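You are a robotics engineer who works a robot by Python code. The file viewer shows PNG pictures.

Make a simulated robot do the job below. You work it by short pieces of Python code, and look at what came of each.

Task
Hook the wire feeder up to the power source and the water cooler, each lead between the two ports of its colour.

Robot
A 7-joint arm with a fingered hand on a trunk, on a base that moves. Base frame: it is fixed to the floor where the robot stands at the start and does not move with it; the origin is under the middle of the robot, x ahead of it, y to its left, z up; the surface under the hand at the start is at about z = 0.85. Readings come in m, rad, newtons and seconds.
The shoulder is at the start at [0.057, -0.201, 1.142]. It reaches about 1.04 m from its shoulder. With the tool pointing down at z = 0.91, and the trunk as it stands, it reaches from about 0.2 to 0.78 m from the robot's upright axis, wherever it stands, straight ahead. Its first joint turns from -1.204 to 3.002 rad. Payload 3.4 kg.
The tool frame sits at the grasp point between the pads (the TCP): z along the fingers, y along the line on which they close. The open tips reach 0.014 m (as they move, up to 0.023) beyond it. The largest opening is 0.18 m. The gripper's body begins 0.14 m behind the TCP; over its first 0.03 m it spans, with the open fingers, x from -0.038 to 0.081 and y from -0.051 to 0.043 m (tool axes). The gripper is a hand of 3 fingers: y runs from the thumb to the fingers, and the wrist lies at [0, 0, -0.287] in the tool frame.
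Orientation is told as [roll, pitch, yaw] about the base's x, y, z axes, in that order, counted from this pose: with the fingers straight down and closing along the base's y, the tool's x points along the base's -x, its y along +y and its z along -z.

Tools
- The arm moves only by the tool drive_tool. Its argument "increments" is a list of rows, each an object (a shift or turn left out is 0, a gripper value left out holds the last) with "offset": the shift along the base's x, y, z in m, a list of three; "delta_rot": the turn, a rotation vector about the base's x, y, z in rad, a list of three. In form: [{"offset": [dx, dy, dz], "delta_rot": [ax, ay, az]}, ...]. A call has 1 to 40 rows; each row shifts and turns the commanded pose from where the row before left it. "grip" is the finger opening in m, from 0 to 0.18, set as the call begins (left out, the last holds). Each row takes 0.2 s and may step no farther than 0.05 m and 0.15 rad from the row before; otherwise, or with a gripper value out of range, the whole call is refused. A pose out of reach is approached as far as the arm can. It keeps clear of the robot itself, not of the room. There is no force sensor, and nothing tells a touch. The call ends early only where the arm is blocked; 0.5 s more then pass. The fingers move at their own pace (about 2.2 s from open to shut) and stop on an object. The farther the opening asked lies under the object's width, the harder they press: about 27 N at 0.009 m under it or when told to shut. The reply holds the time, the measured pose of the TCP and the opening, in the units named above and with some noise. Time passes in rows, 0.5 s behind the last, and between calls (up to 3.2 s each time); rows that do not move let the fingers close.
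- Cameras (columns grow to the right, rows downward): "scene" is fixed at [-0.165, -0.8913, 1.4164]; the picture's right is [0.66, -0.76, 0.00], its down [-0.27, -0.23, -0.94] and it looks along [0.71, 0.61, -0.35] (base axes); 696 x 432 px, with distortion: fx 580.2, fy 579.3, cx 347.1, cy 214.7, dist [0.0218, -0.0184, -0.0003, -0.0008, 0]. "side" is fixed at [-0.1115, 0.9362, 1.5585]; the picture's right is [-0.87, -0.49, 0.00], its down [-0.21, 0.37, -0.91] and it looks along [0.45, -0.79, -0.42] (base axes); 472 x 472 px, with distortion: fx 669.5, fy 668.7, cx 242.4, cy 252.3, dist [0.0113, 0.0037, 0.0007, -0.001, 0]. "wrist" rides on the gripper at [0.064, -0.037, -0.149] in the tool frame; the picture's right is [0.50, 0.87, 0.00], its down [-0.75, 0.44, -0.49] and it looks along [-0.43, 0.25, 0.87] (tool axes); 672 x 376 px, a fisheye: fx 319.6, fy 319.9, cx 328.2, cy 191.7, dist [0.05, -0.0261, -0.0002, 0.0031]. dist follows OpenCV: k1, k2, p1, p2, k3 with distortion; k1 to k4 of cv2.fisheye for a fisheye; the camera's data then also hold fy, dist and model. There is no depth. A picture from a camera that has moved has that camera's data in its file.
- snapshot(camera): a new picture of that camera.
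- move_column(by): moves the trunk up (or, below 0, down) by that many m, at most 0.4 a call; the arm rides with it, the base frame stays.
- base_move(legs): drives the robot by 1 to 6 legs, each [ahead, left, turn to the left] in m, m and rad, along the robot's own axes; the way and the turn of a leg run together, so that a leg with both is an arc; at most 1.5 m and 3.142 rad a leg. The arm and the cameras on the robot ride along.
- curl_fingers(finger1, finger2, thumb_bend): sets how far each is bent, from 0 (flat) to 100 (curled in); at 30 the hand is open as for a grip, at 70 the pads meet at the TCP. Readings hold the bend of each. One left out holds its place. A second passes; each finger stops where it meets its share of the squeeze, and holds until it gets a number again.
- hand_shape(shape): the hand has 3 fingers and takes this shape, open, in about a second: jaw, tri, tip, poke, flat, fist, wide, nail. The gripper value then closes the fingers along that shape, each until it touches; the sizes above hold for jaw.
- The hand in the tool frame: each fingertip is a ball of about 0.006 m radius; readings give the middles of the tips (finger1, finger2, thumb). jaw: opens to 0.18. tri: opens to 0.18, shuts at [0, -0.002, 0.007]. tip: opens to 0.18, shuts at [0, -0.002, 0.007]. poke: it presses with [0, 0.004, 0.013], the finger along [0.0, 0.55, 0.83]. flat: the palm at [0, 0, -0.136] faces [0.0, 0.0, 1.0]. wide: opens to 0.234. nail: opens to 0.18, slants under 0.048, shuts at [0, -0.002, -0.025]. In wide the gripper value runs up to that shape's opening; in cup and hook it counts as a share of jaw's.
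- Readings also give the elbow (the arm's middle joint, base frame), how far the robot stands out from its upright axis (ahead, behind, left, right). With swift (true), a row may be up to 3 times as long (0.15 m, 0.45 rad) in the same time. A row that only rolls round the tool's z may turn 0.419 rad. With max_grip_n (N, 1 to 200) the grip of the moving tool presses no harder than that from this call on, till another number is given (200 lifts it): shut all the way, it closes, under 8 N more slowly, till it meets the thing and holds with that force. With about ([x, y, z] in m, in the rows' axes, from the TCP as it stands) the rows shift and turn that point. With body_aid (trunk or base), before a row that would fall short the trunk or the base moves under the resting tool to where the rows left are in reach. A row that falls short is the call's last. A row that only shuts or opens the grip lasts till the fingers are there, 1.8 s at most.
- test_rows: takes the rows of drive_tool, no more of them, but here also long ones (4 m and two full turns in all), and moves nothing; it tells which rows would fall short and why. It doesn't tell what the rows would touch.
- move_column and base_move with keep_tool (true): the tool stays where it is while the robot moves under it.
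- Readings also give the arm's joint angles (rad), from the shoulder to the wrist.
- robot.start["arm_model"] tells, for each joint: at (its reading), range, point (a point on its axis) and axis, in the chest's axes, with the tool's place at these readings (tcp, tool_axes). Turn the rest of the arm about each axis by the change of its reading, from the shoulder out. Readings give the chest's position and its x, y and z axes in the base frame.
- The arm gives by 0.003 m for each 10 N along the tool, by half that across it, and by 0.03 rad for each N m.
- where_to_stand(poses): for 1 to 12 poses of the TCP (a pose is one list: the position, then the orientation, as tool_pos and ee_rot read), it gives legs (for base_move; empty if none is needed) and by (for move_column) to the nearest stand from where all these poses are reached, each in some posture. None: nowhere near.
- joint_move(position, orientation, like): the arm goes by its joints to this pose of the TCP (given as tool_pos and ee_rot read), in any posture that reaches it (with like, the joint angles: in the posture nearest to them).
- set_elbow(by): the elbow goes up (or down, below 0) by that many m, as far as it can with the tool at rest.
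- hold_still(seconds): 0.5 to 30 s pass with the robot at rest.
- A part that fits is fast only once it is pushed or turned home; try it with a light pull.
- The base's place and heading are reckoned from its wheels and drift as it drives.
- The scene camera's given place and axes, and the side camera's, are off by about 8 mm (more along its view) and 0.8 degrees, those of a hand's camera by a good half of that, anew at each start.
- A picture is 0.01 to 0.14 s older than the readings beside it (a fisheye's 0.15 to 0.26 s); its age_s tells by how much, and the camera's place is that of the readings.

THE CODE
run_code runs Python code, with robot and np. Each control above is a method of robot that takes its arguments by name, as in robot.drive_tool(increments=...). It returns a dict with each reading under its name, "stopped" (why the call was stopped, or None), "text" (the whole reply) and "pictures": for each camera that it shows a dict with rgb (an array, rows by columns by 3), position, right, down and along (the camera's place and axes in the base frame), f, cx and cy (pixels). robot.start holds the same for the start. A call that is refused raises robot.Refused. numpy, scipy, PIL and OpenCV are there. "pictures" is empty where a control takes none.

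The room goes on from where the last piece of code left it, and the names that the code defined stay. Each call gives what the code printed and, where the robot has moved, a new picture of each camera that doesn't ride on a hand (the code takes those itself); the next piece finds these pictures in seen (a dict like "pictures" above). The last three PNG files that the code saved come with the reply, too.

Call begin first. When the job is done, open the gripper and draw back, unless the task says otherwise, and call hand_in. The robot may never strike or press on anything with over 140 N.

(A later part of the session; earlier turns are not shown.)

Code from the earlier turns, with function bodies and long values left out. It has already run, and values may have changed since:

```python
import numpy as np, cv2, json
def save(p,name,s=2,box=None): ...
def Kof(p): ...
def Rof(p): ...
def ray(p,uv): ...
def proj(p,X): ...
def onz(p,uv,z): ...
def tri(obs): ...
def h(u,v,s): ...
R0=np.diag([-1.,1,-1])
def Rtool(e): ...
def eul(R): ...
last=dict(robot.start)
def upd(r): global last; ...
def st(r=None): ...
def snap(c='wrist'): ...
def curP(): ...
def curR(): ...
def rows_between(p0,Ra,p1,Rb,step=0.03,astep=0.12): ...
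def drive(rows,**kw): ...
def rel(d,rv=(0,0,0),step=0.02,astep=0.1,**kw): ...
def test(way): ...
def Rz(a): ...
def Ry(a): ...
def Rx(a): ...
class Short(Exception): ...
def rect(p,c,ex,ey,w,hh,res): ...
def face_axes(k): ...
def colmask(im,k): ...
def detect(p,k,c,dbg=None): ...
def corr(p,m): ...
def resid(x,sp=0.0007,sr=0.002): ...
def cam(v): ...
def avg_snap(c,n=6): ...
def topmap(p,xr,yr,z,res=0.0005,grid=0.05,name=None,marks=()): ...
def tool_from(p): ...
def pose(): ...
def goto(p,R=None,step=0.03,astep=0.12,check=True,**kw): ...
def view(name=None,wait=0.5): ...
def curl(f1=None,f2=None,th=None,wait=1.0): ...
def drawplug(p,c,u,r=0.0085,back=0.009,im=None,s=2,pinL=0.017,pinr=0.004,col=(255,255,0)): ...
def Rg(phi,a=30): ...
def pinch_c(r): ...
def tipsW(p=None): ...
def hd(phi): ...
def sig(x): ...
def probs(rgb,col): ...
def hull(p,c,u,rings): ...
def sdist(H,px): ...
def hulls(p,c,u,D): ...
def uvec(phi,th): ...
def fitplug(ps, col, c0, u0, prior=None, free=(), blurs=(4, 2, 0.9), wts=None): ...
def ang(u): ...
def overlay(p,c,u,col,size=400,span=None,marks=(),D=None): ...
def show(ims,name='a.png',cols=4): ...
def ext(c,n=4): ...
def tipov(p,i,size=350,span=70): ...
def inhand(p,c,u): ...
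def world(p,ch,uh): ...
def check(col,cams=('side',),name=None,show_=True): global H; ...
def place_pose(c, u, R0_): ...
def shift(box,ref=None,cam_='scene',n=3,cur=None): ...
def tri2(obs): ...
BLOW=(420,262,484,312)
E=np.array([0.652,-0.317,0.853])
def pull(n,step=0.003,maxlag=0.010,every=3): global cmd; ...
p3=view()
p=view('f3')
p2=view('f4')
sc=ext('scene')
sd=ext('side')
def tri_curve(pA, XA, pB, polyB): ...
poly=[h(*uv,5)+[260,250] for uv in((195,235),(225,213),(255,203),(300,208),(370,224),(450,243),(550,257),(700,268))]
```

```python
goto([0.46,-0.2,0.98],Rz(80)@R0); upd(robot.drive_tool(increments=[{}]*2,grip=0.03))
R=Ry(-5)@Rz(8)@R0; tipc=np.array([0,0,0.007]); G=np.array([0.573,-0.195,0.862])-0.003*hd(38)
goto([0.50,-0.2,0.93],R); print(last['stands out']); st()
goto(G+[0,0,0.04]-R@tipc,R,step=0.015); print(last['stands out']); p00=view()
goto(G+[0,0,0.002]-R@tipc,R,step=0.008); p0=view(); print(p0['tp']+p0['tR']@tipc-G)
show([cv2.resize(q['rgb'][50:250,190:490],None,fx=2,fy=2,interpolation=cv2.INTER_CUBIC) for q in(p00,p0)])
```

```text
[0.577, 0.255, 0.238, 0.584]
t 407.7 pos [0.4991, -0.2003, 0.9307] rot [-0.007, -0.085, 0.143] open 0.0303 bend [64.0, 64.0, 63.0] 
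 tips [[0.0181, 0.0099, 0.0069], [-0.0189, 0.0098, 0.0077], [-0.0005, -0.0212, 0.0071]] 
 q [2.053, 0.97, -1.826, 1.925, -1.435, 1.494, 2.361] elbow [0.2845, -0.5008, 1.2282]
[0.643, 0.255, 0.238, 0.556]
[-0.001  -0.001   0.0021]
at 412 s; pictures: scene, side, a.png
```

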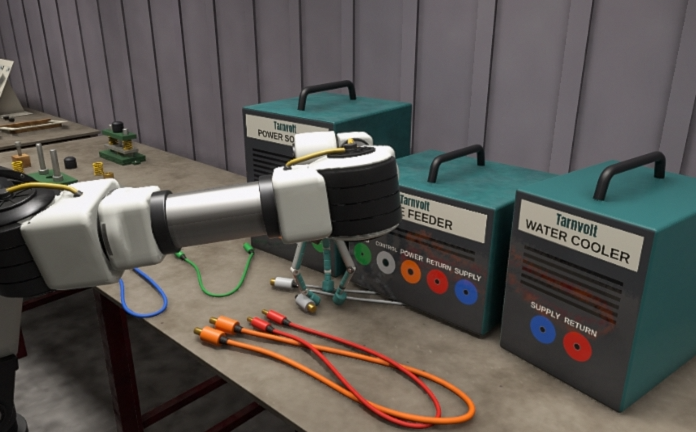

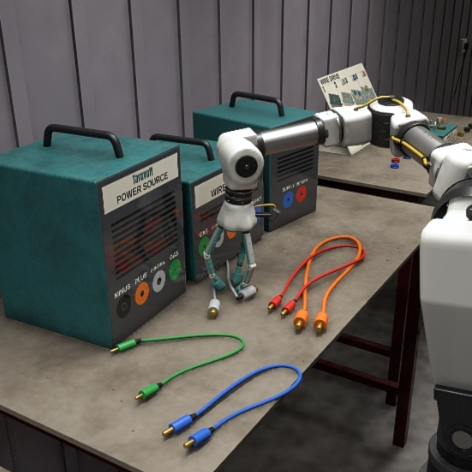

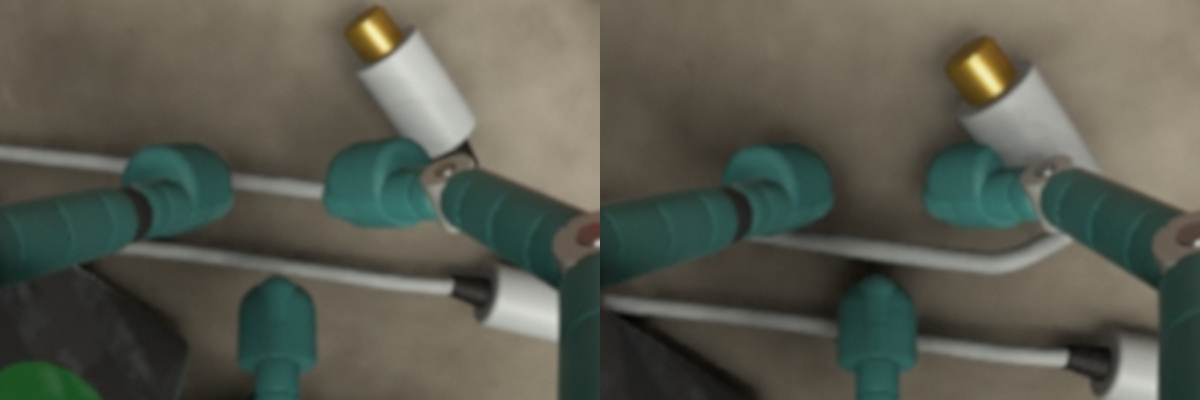

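```python
rel([0,0,0.04],step=0.01)
R=Ry(-5)@Rz(68)@R0; G=np.array([0.571,-0.193,0.862])+0.003*hd(38)
goto(G+[-0.0,0,0.045]-R@tipc,R,step=0.015); print(last['stands out']); p00=view(); sd0=ext('side')
show([cv2.resize(p00['rgb'][50:250,190:490],None,fx=2,fy=2,interpolation=cv2.INTER_CUBIC),topmap(p00,(0.5,0.62),(-0.26,-0.1),0.868,0.0003,0.02)[:400],cv2.resize(sd0['rgb'][245:325,190:290],None,fx=5,fy=5,interpolation=cv2.INTER_CUBIC)])
```

```text
[0.646, 0.255, 0.238, 0.553]
at 416 s; pictures: scene, side, a.png
```

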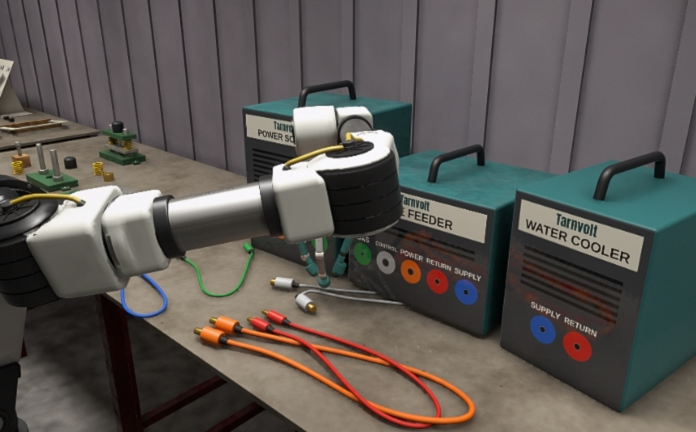

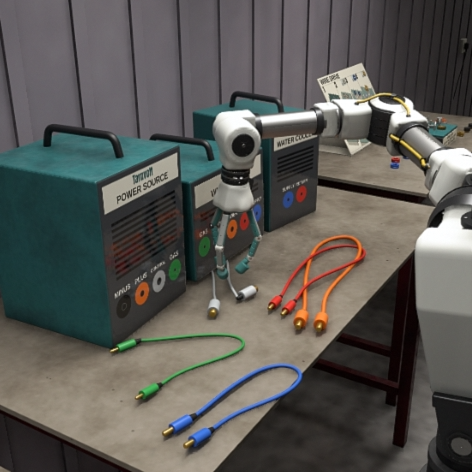

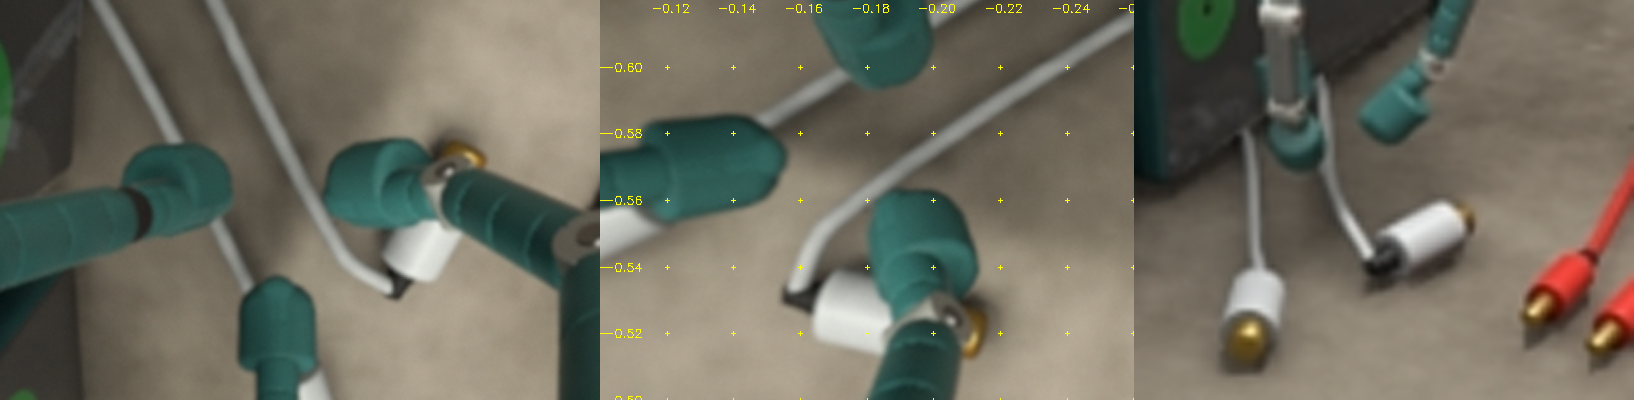

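```python
G=np.array([0.569,-0.191,0.8605])+0.003*hd(38)
goto(G+[0,0,0.015]-R@tipc,R,step=0.01); goto(G-R@tipc,R,step=0.008); p0=view(); print(p0['tp']+p0['tR']@tipc-G)
dz=(p0['tp']+p0['tR']@tipc)[2]-0.8598
if dz>0.0004: rel([0,0,-dz])
upd(robot.drive_tool(increments=[{}],grip=0.0)); p1=view(); st(); print(p1['tp'])
sd=ext('side')
show([cv2.resize(q['rgb'][70:230,220:460],None,fx=2,fy=2,interpolation=cv2.INTER_CUBIC) for q in(p0,p1)]+[cv2.resize(sd['rgb'][250:314,195:291],None,fx=5,fy=5,interpolation=cv2.INTER_CUBIC)])
```

```text
[-0.0007  0.0016 -0.0019]
t 420.8 pos [0.5712, -0.1893, 0.8659] rot [-0.077, -0.032, 1.187] open 0.0 bend [71.0, 71.0, 70.0] 
 tips [[0.0028, 0.0031, 0.0075], [-0.0012, 0.0032, 0.006], [0.0001, -0.0038, 0.0071]] 
 q [1.902, 0.85, -1.798, 1.707, -1.515, 1.426, 1.229] elbow [0.3303, -0.4686, 1.1912]
[ 0.5704 -0.1879  0.8654]
at 421 s; pictures: scene, side, a.png
```

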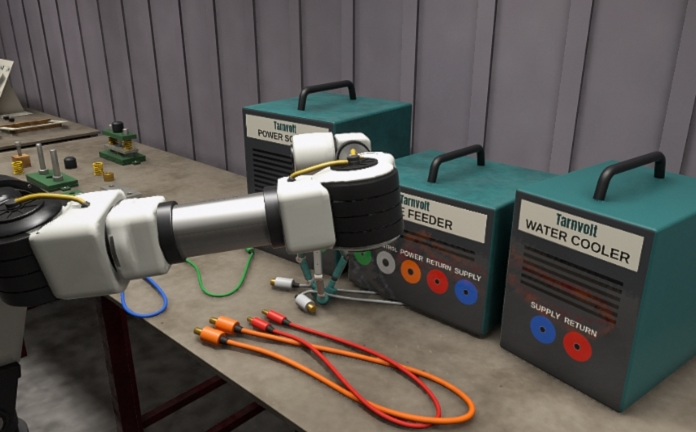

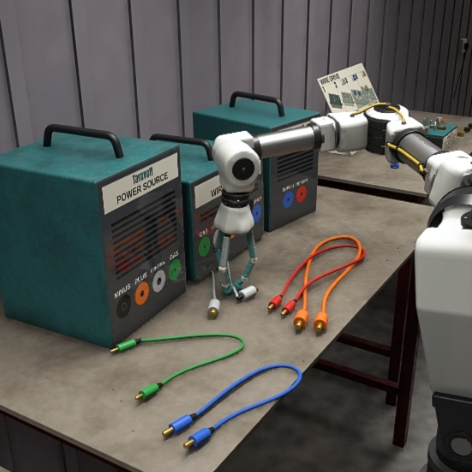

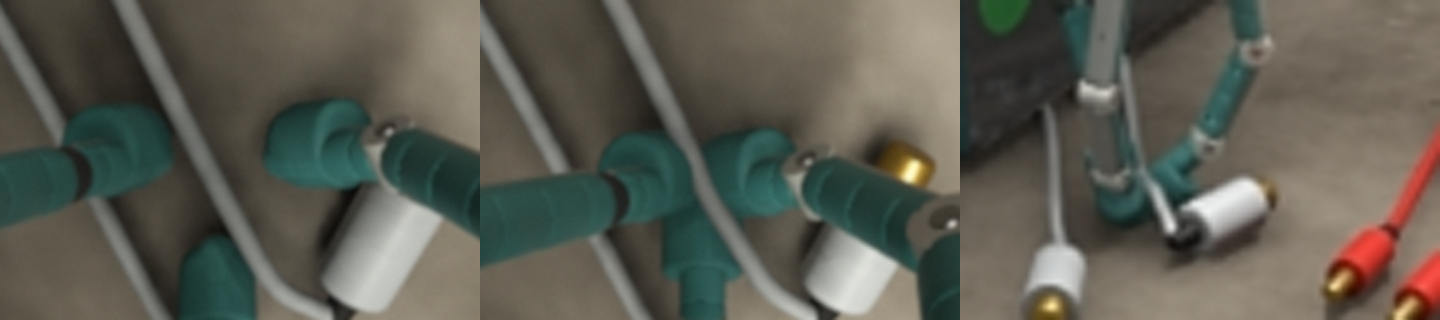

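```python
def Rpull(hh,t=22): return Rz(hh)@Ry(t)@Rz(-30)@R0
def sph(hh,e,r): return E+r*uvec(np.radians(hh),np.radians(e))
goto([0.565,-0.20,0.89],Ry(-10)@Rz(75)@R0,step=0.008)
goto(sph(140,32,0.142),Rpull(140),step=0.008,astep=0.06); print(last['stands out'])
goto(sph(160,35,0.136),Rpull(160),step=0.008,astep=0.06); st()
ref_sc=avg_snap('scene',4)['rgb']
S=dict(h=160.,e=35.,r=0.136); tp,tR=pose(); OFF=tp-sph(160,35,0.136); CH0=np.array(last['chest position']); print(OFF)
def force():
    tp,tR=pose(); d=sph(S['h'],S['e'],S['r'])+OFF-tp
    return tR@(np.array([6667,6667,3333])*(tR.T@d)),tp
def sstep(dh=0,de=0,dr=0):
    a=sph(S['h'],S['e'],S['r']); S['h']+=dh;S['e']+=de;S['r']+=dr
    rel(sph(S['h'],S['e'],S['r'])-a,(0,0,np.radians(dh)),step=0.008)
    F,tp=force(); return F,tp
def log(F,tp):
    s=shift(BLOW,n=2); T=np.array(last['fingertips'])
    print('h%.0f e%.0f rc%.0f rm%.1f F%.0f'%(S['h'],S['e'],S['r']*1000,np.linalg.norm(tp-E)*1000,np.linalg.norm(F)),F.round().astype(int),'chest',((np.array(last['chest position'])-CH0)*1000).round().astype(int),'tips%.0f'%(np.linalg.norm(T-[0,0,0.007],axis=1).max()*1000),'fd',s[:2])
    return s
for i in range(30):
    F,tp=sstep(dr=0.003); 
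    if i%2==0 or np.linalg.norm(F)>30: log(F,tp)
    if np.linalg.norm(F)>55: break
p=view(); show([cv2.resize(p['rgb'][20:260,180:540],None,fx=4/3,fy=4/3,interpolation=cv2.INTER_CUBIC),cv2.resize(ext('scene')['rgb'][245:325,300:460],None,fx=4,fy=4,interpolation=cv2.INTER_CUBIC)])
```

```text
[0.601, 0.255, 0.238, 0.565]
t 426.9 pos [0.5473, -0.2783, 0.9309] rot [-0.201, 0.337, 2.232] open 0.0 bend [71.0, 71.0, 70.0] 
 tips [[0.0028, 0.0031, 0.0075], [-0.0012, 0.0032, 0.006], [0.0009, -0.0033, 0.0075]] 
 q [2.196, 1.1, -1.904, 2.032, -1.71, 1.454, 0.223] elbow [0.2385, -0.5314, 1.2137]
[ 0.0011  0.     -0.0013]
h160 e35 rc139 rm137.2 F11 [-7 -7 -2] chest [0 0 0] tips4 fd [0.03 0.03]
h160 e35 rc145 rm143.3 F4 [-4 -1 -2] chest [0 0 0] tips4 fd [0.03 0.02]
h160 e35 rc151 rm147.0 F12 [-6  9  5] chest [2 2 0] tips4 fd [0.02 0.01]
h160 e35 rc157 rm149.2 F30 [-27  11   6] chest [ 4 -1  0] tips4 fd [ 0.05 -0.05]
h160 e35 rc163 rm151.8 F45 [-42  14  11] chest [ 3 -1  0] tips5 fd [ 0.07 -0.17]
h160 e35 rc166 rm154.4 F43 [-34  21  17] chest [ 4 -2  0] tips6 fd [ 0.1  -0.19]
h160 e35 rc169 rm157.1 F50 [-30  36  18] chest [ 4 -2  0] tips30 fd [ 0.12 -0.23]
h160 e35 rc172 rm157.9 F56 [-34  38  25] chest [ 4 -2  0] tips31 fd [ 0.12 -0.24]
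at 439 s; pictures: scene, side, a.png
```

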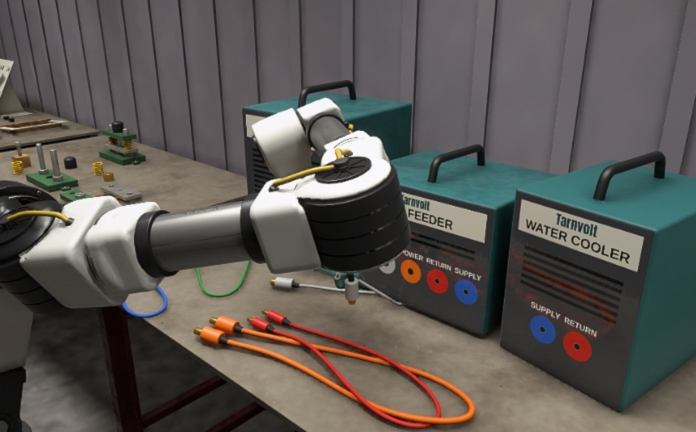

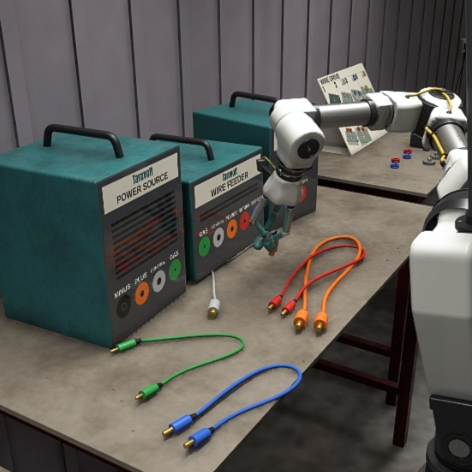

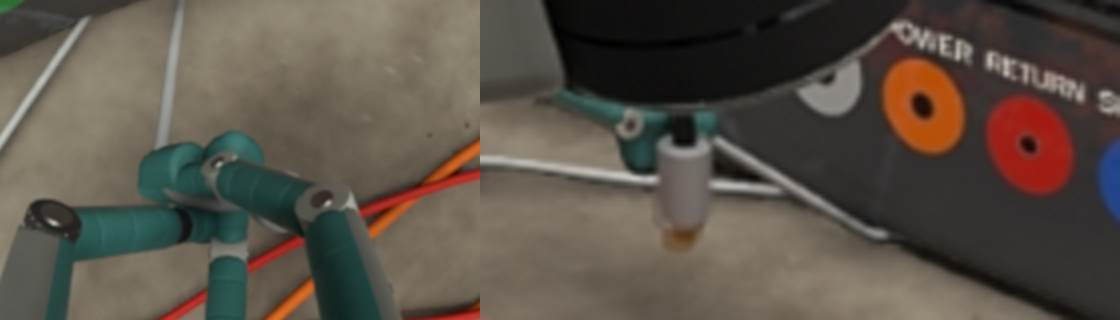

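```python
def sweep(dh,de,n,Ft=60,every=2,rot=True):
    F,tp=force()
    for i in range(n):
        f=np.linalg.norm(F); dr=np.clip((Ft-f)*0.00018,-0.006,0.004)
        F,tp=sstep(dh,de,dr)
        if np.linalg.norm(F)>Ft+20: F,tp=sstep(dr=-0.005)
        if i%every==every-1:
            s=log(F,tp)
            if np.hypot(*s[:2])>4: print('feeder moved'); break
        if last['stopped'] or S['r']>0.33: break
    return F
ims=[]
def pics():
    p=view(wait=0); ims.append(cv2.resize(p['rgb'][0:240,150:510],None,fx=4/3,fy=4/3,interpolation=cv2.INTER_CUBIC)); ims.append(cv2.resize(ext('side',2)['rgb'][215:295,190:310],None,fx=4,fy=4,interpolation=cv2.INTER_CUBIC))
sweep(4,-2,6); pics()
sweep(4,-1,6); pics(); print(last['stands out'],last['elbow'])
show(ims,cols=2)
```

```text
h168 e31 rc174 rm160.0 F58 [-46  31  17] chest [ 4 -2  0] tips31 fd [ 0.11 -0.21]
h176 e27 rc176 rm164.2 F54 [-47  24  11] chest [ 4 -3 -1] tips31 fd [ 0.07 -0.16]
h184 e23 rc179 rm169.0 F50 [-47  17   6] chest [ 3 -1  0] tips31 fd [ 0.1  -0.15]
h192 e21 rc184 rm174.3 F47 [-45  13   6] chest [4 0 1] tips32 fd [ 0.07 -0.14]
h200 e19 rc188 rm180.2 F37 [-36   4   4] chest [ 5  0 -1] tips32 fd [ 0.04 -0.12]
h208 e17 rc196 rm185.7 F45 [-44  -7   9] chest [4 0 0] tips32 fd [0.39 0.03]
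[0.53, 0.255, 0.238, 0.659] [0.0742, -0.5857, 1.1267]
at 459 s; pictures: scene, side, a.png
```

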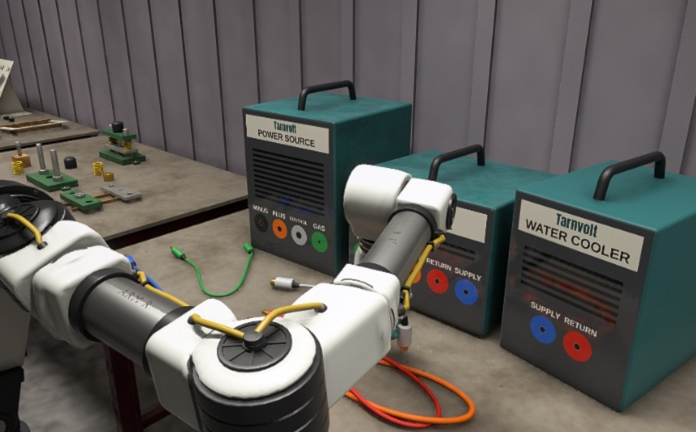

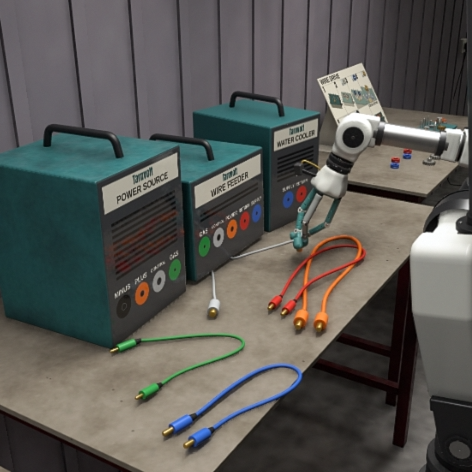

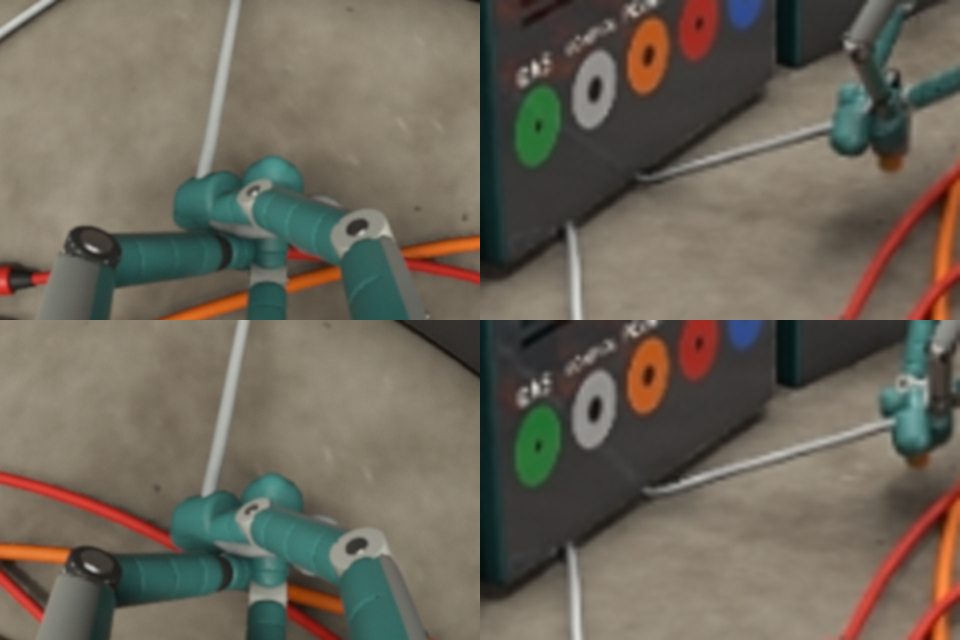

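```python
F,tp=sstep(dr=-0.022); print(F)
for i in range(7): F,tp=sstep(dh=-4,de=7.5)
print(S,F,last['stands out'])
tp,tR=pose(); OFF=tp-sph(S['h'],S['e'],S['r']); CH0=np.array(last['chest position']); print(OFF)
ref_sd=avg_snap('side',4)['rgb']; BSD=(192,212,232,256)
def log(F,tp):
    s=shift(BSD,ref=ref_sd,cam_='side',n=2); s2=shift((450,262,484,312),n=2); T=np.array(last['fingertips'])
    print('h%.0f e%.0f rc%.0f rm%.1f F%.0f'%(S['h'],S['e'],S['r']*1000,np.linalg.norm(tp-E)*1000,np.linalg.norm(F)),F.round().astype(int),'chest',((np.array(last['chest position'])-CH0)*1000).round().astype(int),'tips%.0f'%(np.linalg.norm(T-[0,0,0.007],axis=1).max()*1000),'fd',s[:2],s2[:2])
    return s
for i in range(20):
    F,tp=sstep(dr=0.003); s=log(F,tp)
    if np.linalg.norm(F)>72 or np.hypot(*s[:2])>3 or last['stopped']: break
ims=[]; pics(); show(ims)
```

```text
[-3.9138 11.4385  0.8311]
{'h': 180.0, 'e': 69.5, 'r': np.float64(0.17360484207112625)} [-0.4609 25.3262 42.3141] [0.625, 0.255, 0.238, 0.627]
[ 0.0033 -0.0053 -0.0112]
h180 e70 rc177 rm163.8 F8 [-5 -5  2] chest [1 0 0] tips33 fd [-0.02 -0.04] [ 0.19 -0.36]
h180 e70 rc180 rm173.8 F34 [  6 -27 -19] chest [-1  2  0] tips37 fd [0.05 0.15] [ 0.08 -0.12]
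h180 e70 rc183 rm174.3 F24 [ -8 -18 -15] chest [0 2 1] tips37 fd [0.02 0.11] [ 0.13 -0.19]
h180 e70 rc186 rm175.6 F29 [ -4 -28  -7] chest [0 1 1] tips36 fd [0.01 0.05] [ 0.15 -0.24]
h180 e70 rc189 rm179.9 F34 [  2 -33 -10] chest [0 1 1] tips37 fd [0.02 0.05] [ 0.15 -0.26]
h180 e70 rc192 rm183.0 F26 [  0 -24 -11] chest [1 1 1] tips37 fd [0.   0.01] [ 0.15 -0.31]
h180 e70 rc195 rm186.7 F29 [  4 -26 -12] chest [1 1 1] tips37 fd [-0.    0.01] [ 0.13 -0.31]
h180 e70 rc198 rm188.8 F25 [  7 -23  -8] chest [-1  1  0] tips37 fd [-0.01  0.  ] [ 0.16 -0.31]
h180 e70 rc201 rm189.6 F19 [  1 -19  -2] chest [0 1 0] tips37 fd [-0.01 -0.02] [ 0.16 -0.33]
h180 e70 rc204 rm191.4 F8 [ 2 -7  3] chest [1 1 0] tips37 fd [-0.02 -0.05] [ 0.18 -0.36]
h180 e70 rc207 rm194.0 F16 [  0 -15   3] chest [1 1 0] tips37 fd [-0.03 -0.06] [ 0.16 -0.41]
h180 e70 rc210 rm196.2 F18 [  3 -17   8] chest [ 2  0 -1] tips37 fd [-0.   -0.09] [ 0.16 -0.41]
h180 e70 rc213 rm197.9 F11 [-4 -5 10] chest [ 2  0 -1] tips37 fd [-0.03 -0.09] [ 0.16 -0.41]
h180 e70 rc216 rm198.7 F24 [  0 -15  19] chest [ 1  0 -1] tips36 fd [-0.03 -0.1 ] [ 0.18 -0.43]
h180 e70 rc219 rm200.7 F25 [ -2 -12  21] chest [ 2  0 -1] tips36 fd [-0.02 -0.1 ] [ 0.18 -0.46]
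h180 e70 rc222 rm201.9 F29 [ -8 -12  26] chest [ 4  0 -1] tips37 fd [-0.02 -0.13] [ 0.17 -0.47]
h180 e70 rc225 rm204.5 F32 [  1 -11  30] chest [ 4  0 -1] tips36 fd [-0.03 -0.15] [ 0.19 -0.48]
h180 e70 rc228 rm204.9 F41 [ 2 -7 40] chest [ 6 -3  0] tips36 fd [-0.04 -0.14] [ 0.2  -0.52]
h180 e70 rc231 rm212.5 F25 [ -8 -12  20] chest [ 3 -2  1] tips41 fd [-0.04 -0.15] [ 0.17 -0.49]
h180 e70 rc234 rm213.4 F35 [ -2 -18  30] chest [ 4 -2  1] tips41 fd [-0.03 -0.15] [ 0.18 -0.51]
at 487 s; pictures: scene, side, a.png
```

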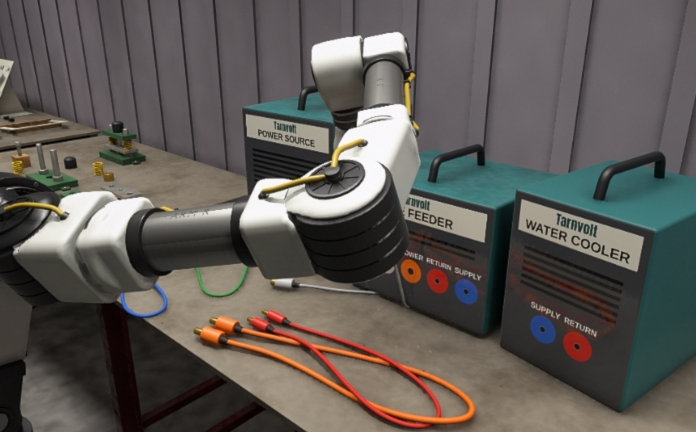

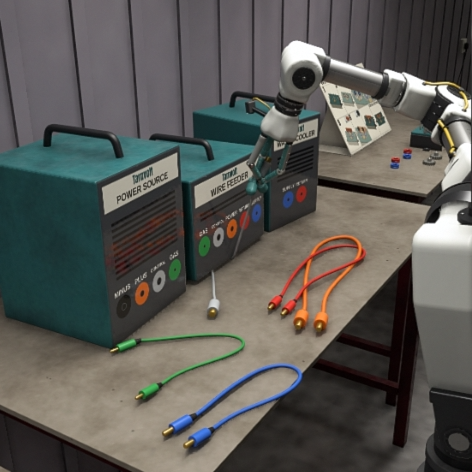

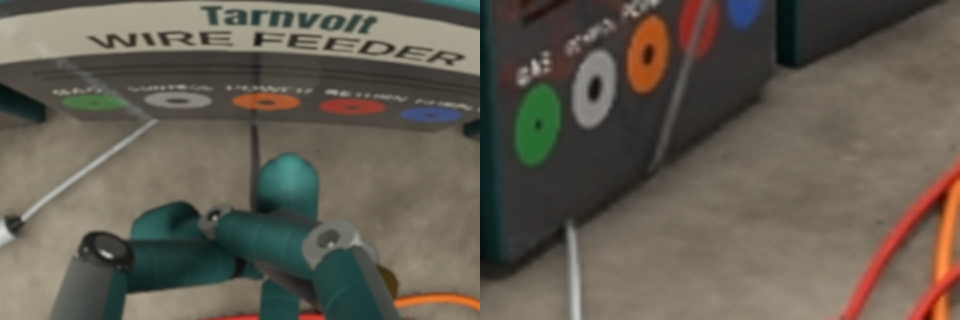

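```python
OFF=np.zeros(3)
F,tp=sstep(dr=-0.016); print(F,tp,S); st()
p=view(); sd=ext('side',6); sc=ext('scene',6)
show([cv2.resize(p['rgb'][60:300,220:500],None,fx=2.5,fy=2.5,interpolation=cv2.INTER_CUBIC),cv2.resize(sd['rgb'][150:270,200:310],None,fx=5,fy=5,interpolation=cv2.INTER_CUBIC)])
```

```text
[ 2.044  12.5951 32.0715] [ 0.5771 -0.3189  1.0479] {'h': 180.0, 'e': 69.5, 'r': np.float64(0.2176048420711263)}
t 488.0 pos [0.5767, -0.3175, 1.0468] rot [-0.196, 0.319, 2.589] open 0.0 bend [82.0, 80.0, 75.0] 
 tips [[-0.0216, -0.03, -0.0097], [0.0312, 0.0022, -0.0044], [0.0008, 0.0226, -0.002]] 
 q [2.206, 1.178, -1.696, 1.806, -1.527, 1.559, -0.426] elbow [0.2094, -0.5449, 1.2231]
at 489 s; pictures: scene, side, a.png
```

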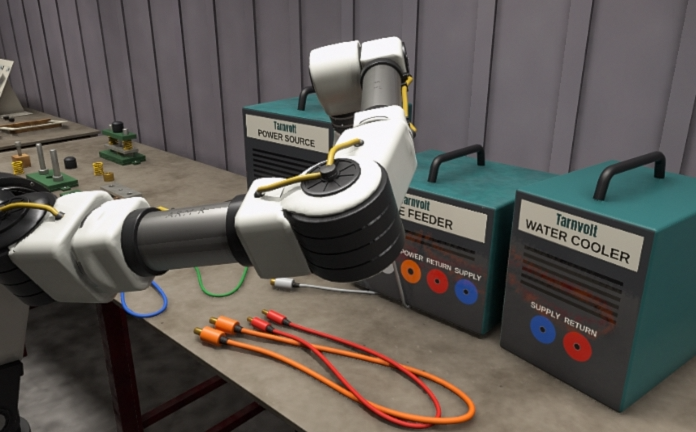

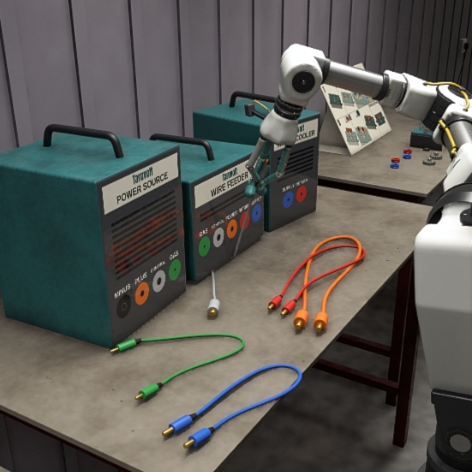

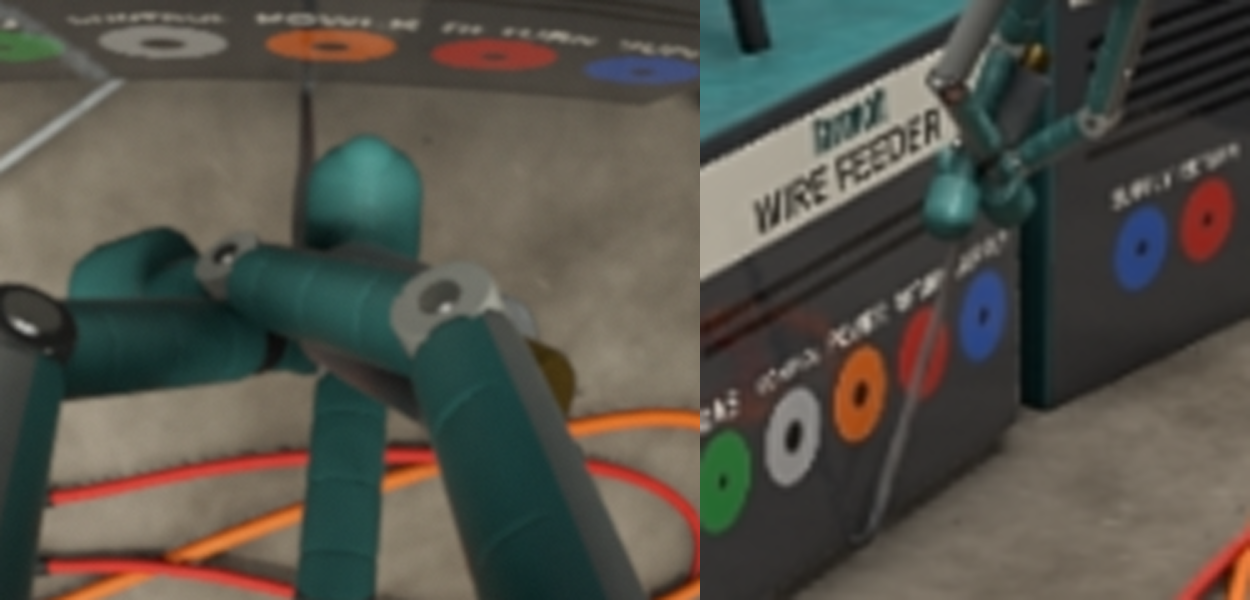

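```python
F,tp=sstep(dr=-0.025); print(F)
E=np.array([0.652,-0.335,0.853])
goto(sph(195,45,0.185),Rpull(195,28),step=0.012,astep=0.08)
goto(sph(220,22,0.185),Rpull(220,33),step=0.012,astep=0.08)
goto(sph(238,12,0.185),Rpull(238,35),step=0.012,astep=0.08); print(last['stands out'],last['elbow'])
goto(sph(238,7,0.185),Rpull(238,35),step=0.008); st()
S=dict(h=238.,e=7.,r=0.185); tp,tR=pose(); OFF=tp-sph(238,7,0.185); CH0=np.array(last['chest position']); print(OFF)
ims=[]
def pics():
    p=view(wait=0); ims.append(cv2.resize(p['rgb'][0:240,150:510],None,fx=4/3,fy=4/3,interpolation=cv2.INTER_CUBIC)); ims.append(cv2.resize(ext('side',2)['rgb'][205:301,190:334],None,fx=10/3,fy=10/3,interpolation=cv2.INTER_CUBIC))
pics(); show(ims)
```

```text
[ 0.8539  4.3867 11.8219]
goto err [ 0.0013 -0.0013  0.0024] 0.008 None
[0.59, 0.256, 0.238, 0.74] [0.1079, -0.5828, 1.1414]
t 500.3 pos [0.5543, -0.4915, 0.8739] rot [-0.336, 0.522, -2.736] open 0.0 bend [81.0, 81.0, 76.0] 
 tips [[-0.0209, -0.0257, -0.0084], [0.034, -0.0017, -0.0083], [0.0001, 0.0216, -0.0028]] 
 q [1.824, 1.515, -1.883, 1.342, -0.92, 1.21, -2.41] elbow [0.1118, -0.5847, 1.1354]
[-0.0003  0.0005 -0.0006]
at 501 s; pictures: scene, side, a.png
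```

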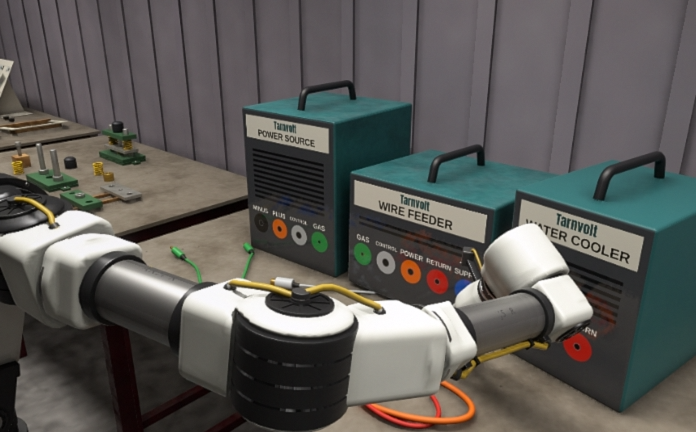

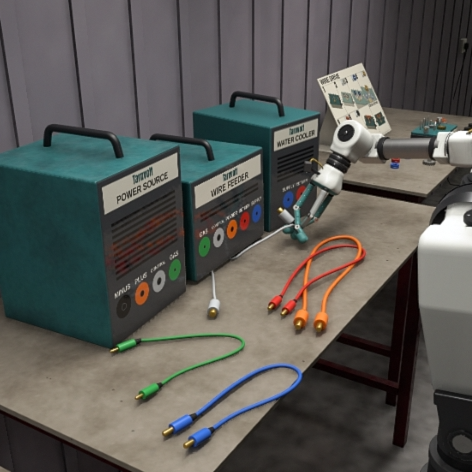

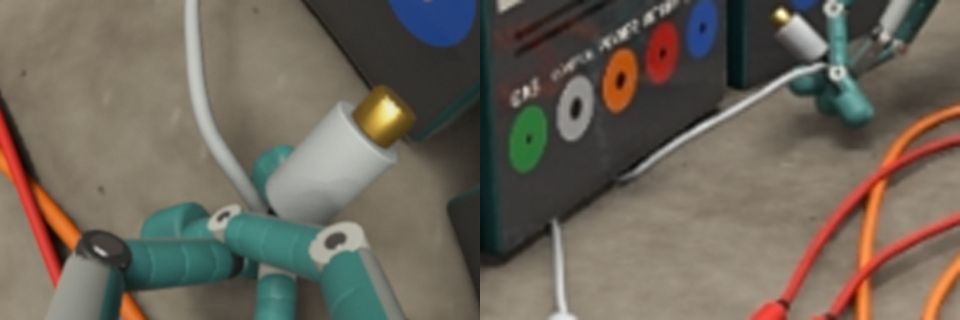

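```python
def log(F,tp):
    s=shift(BSD,ref=ref_sd,cam_='side',n=1); T=np.array(last['fingertips'])
    print('h%.0f e%.0f rc%.0f rm%.1f F%.0f'%(S['h'],S['e'],S['r']*1000,np.linalg.norm(tp-E)*1000,np.linalg.norm(F)),F.round().astype(int),'chest',((np.array(last['chest position'])-CH0)*1000).round().astype(int),'tips%.0f'%(np.linalg.norm(T-[0,0,0.007],axis=1).max()*1000),'fd',s[:2])
    return s
ims=[]
for i in range(20):
    dr=0.004; de=np.degrees(np.arcsin(0.0225/(S['r']+dr)))-S['e']
    F,tp=sstep(de=de,dr=dr); s=log(F,tp)
    if i in(7,13): pics()
    if np.linalg.norm(F)>68 or np.hypot(*s[:2])>3 or last['stopped']: break
pics(); show(ims,cols=2); print(last['stands out'])
```

```text
h238 e7 rc189 rm187.9 F4 [-2 -3  0] chest [0 0 0] tips37 fd [0.07 0.29]
h238 e7 rc193 rm192.7 F6 [1 2 5] chest [0 0 0] tips37 fd [0.07 0.3 ]
h238 e7 rc197 rm196.4 F8 [-2  3  7] chest [0 0 0] tips37 fd [0.06 0.33]
h238 e6 rc201 rm200.9 F13 [10  0  9] chest [0 0 0] tips37 fd [0.07 0.33]
h238 e6 rc205 rm203.3 F10 [ 3 -9  1] chest [0 0 0] tips37 fd [0.07 0.34]
h238 e6 rc209 rm208.0 F12 [ 8 -7  4] chest [0 0 0] tips37 fd [0.07 0.35]
h238 e6 rc213 rm213.1 F17 [15 -7 -1] chest [0 0 0] tips37 fd [0.09 0.34]
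h238 e6 rc217 rm215.7 F8 [ 3 -5  6] chest [0 0 0] tips38 fd [0.11 0.34]
h238 e6 rc221 rm218.8 F9 [-1 -9  2] chest [0 0 0] tips38 fd [0.1  0.33]
h238 e6 rc225 rm222.9 F10 [ 1 -8  6] chest [ 1  0 -1] tips40 fd [0.1  0.34]
h238 e6 rc229 rm227.7 F10 [ 5 -8  2] chest [-2 -1 -1] tips16 fd [0.08 0.34]
h238 e6 rc233 rm233.2 F9 [ 8 -1  2] chest [-2 -1 -1] tips16 fd [0.08 0.31]
h238 e5 rc237 rm237.5 F14 [14 -4  1] chest [-2 -1 -1] tips16 fd [0.08 0.32]
h238 e5 rc241 rm240.7 F13 [11 -5  2] chest [-2 -1 -1] tips16 fd [0.09 0.32]
h238 e5 rc245 rm245.0 F14 [12 -1  8] chest [-2 -1 -1] tips16 fd [0.09 0.3 ]
h238 e5 rc249 rm247.8 F22 [ 15 -16  -2] chest [-2 -1 -1] tips16 fd [0.08 0.33]
h238 e5 rc253 rm252.1 F16 [ 13 -10   4] chest [-2 -1 -1] tips16 fd [0.09 0.34]
h238 e5 rc257 rm257.6 F10 [9 1 3] chest [-2 -1 -1] tips16 fd [0.09 0.31]
h238 e5 rc261 rm260.5 F8 [ 6 -5  0] chest [-2 -1 -1] tips16 fd [0.1  0.33]
h238 e5 rc265 rm265.0 F14 [10  2 11] chest [-2 -1 -1] tips16 fd [0.09 0.32]
[0.544, 0.257, 0.238, 0.807]
at 528 s; pictures: scene, side, a.png
```

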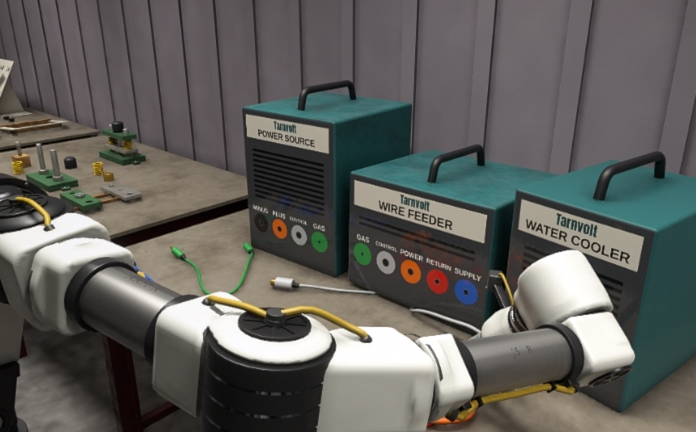

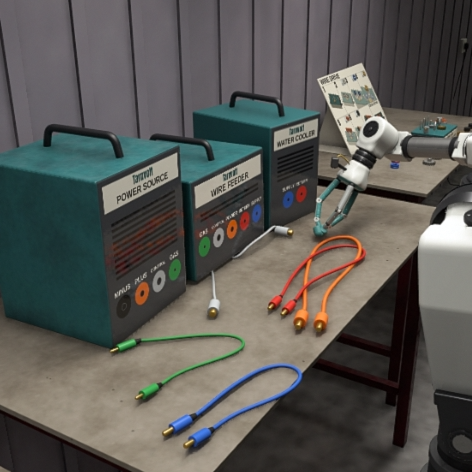

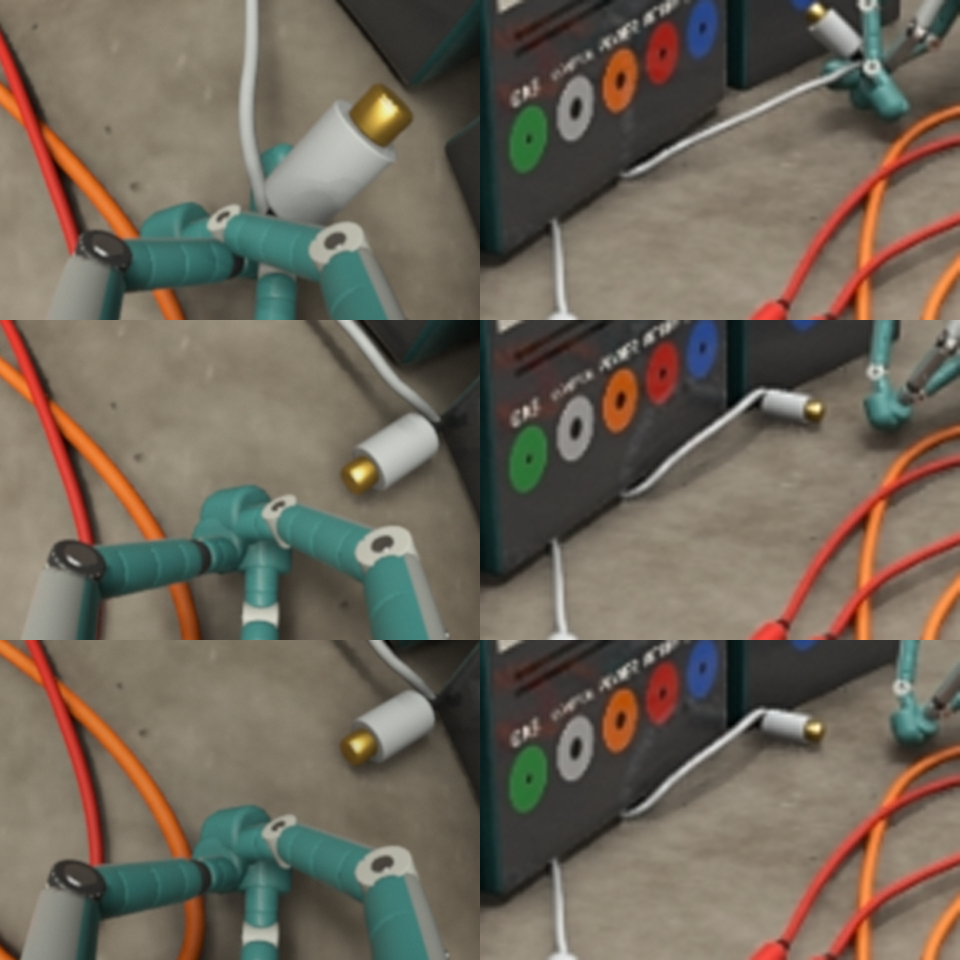

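```python
rel([0,0,0.06],step=0.015); upd(robot.drive_tool(increments=[{}]*2,grip=0.18))
goto([0.48,-0.53,1.0],Rz(180)@Ry(10)@R0,step=0.02)
goto([0.51,-0.50,0.98],Ry(-30)@Rz(150)@R0); p=view('h1'); st()
topmap(p,(0.34,0.68),(-0.70,-0.22),0.858,0.0004,0.02,'a.png');
```

```text
t 536.9 pos [0.5102, -0.5007, 0.9792] rot [-0.278, 0.448, 2.556] open 0.1796 bend [30.0, 30.0, 30.0] 
 tips [[0.0838, 0.0483, 0.0071], [-0.083, 0.0476, 0.007], [0.0, -0.0966, 0.007]] 
 q [1.929, 1.719, -1.489, 1.89, -1.604, 1.354, -0.878] elbow [0.0364, -0.5846, 1.1287]
at 537 s; pictures: scene, side, a.png
```

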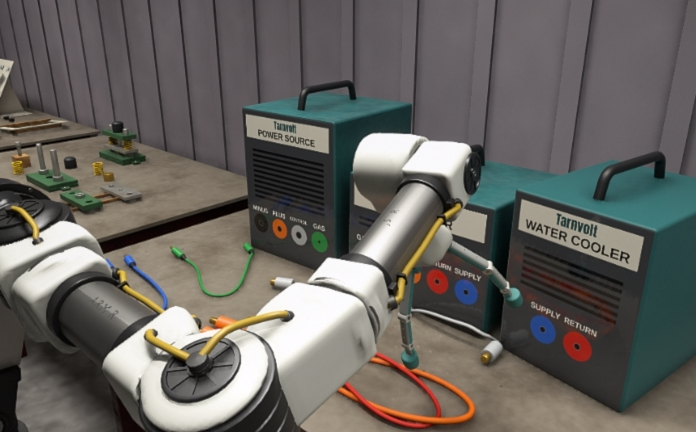

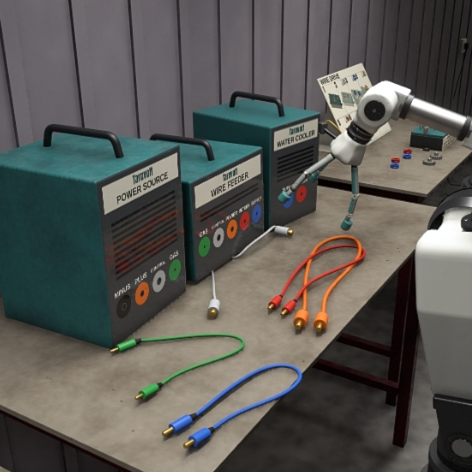

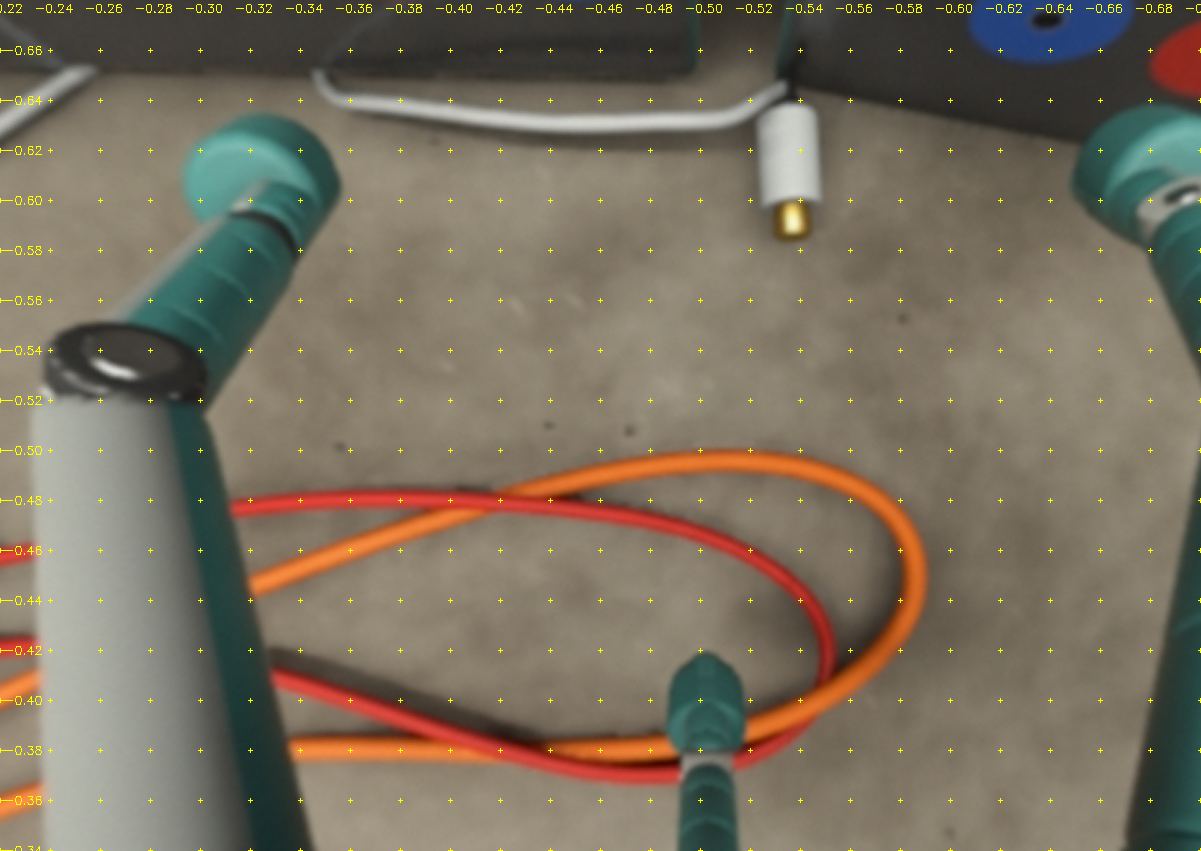

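```python
goto([0.44,-0.52,0.99],Rz(80)@R0); upd(robot.hand_shape(shape='poke'))
R=Rx(-28)@Rz(0)@R0; print(R[:,2]); tip=np.array([0,0.001,0.0079])
print(test([(np.array([0.425,-0.52,0.92])-R@tip,R),(np.array([0.425,-0.52,0.86])-R@tip,R),(np.array([0.44,-0.87,0.86])-R@tip,R)]))
goto(np.array([0.425,-0.52,0.92])-R@tip,R)
goto(np.array([0.425,-0.52,0.862])-R@tip,R,step=0.01)
z0=pose()[0][2]
for i in range(1,9):
    rel([0,0,-0.001]); tp,tR=pose(); lag=tp[2]-(z0-0.001*i); print(i,round(lag*1000,1),round((tp+tR@tip)[2],4))
    if lag>0.0012: break
rel([0,0,0.0022]); zt=(pose()[0]+R@tip)[2]; print(zt)
goto(np.array([0.43,-0.62,zt])-R@tip,R,step=0.01); st()
save(view(),'a.png',1)
```

```text
goto err [-0.0025  0.0013 -0.0019] 0.001 None
[ 0.     -0.4695 -0.8829]
every row is in reach
fingertips at the last pose, as now bent (base frame): [[0.426, -0.844, 0.899], [0.451, -0.845, 0.899], [0.439, -0.867, 0.858]]
1 0.8 0.8627
2 -1.0 0.8599
3 -0.4 0.8595
4 -1.3 0.8576
5 -0.8 0.8571
6 -0.5 0.8565
7 -0.5 0.8554
8 0.5 0.8554
0.8573611535039641
t 553.7 pos [0.4302, -0.618, 0.864] rot [-0.494, 0.002, 0.005] open 0.0002 bend [74.0, 74.0, 70.0] 
 tips [[0.0132, 0.0079, -0.0462], [-0.0131, 0.0084, -0.046], [0.0001, 0.0011, 0.0079]] 
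 q [1.553, 1.569, -1.415, 1.812, -2.056, 1.7, 1.77] elbow [0.0883, -0.5868, 1.1448]
at 554 s; pictures: scene, side, a.png
```

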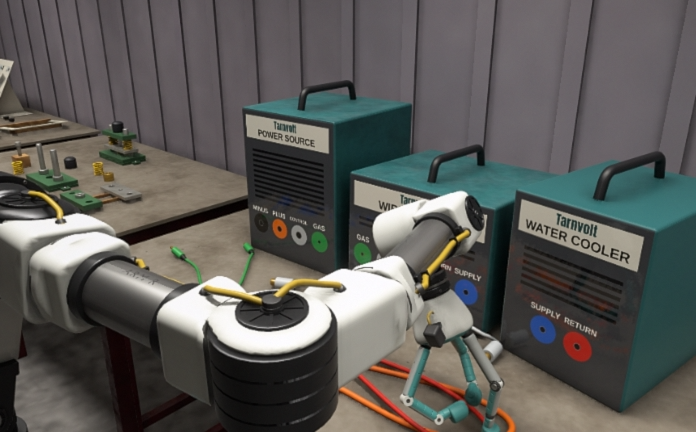

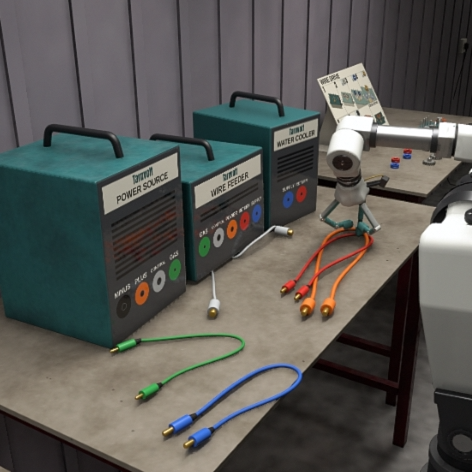

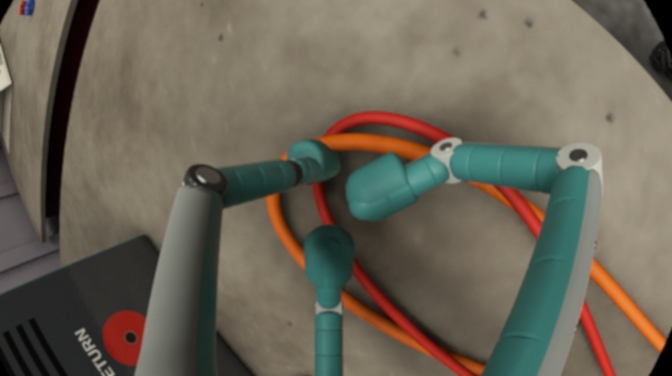

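```python
goto(np.array([0.44,-0.75,0.8578])-R@tip,R,step=0.012)
goto(np.array([0.45,-0.875,0.8578])-R@tip,R,step=0.012); p1=view()
rel([0,0.015,0.0]); rel([0,0.02,0.08],step=0.015); st()
goto([0.44,-0.66,1.02],Rz(60)@R0); upd(robot.hand_shape(shape='jaw'))
goto([0.50,-0.58,1.08],Ry(-25)@Rz(150)@R0); p=view('h2')
topmap(p,(0.24,0.68),(-0.98,-0.30),0.856,0.0006,0.05,'a.png');
```

```text
t 563.2 pos [0.4522, -0.8388, 0.9422] rot [-0.486, 0.0, -0.001] open 0.0002 bend [74.0, 74.0, 70.0] 
 tips [[0.0132, 0.0079, -0.0462], [-0.0131, 0.0084, -0.046], [0.0005, -0.0001, 0.007]] 
 q [1.674, 1.501, -1.299, 1.11, -2.138, 1.587, 1.112] elbow [0.1127, -0.5812, 1.154]
at 571 s; pictures: scene, side, a.png
```

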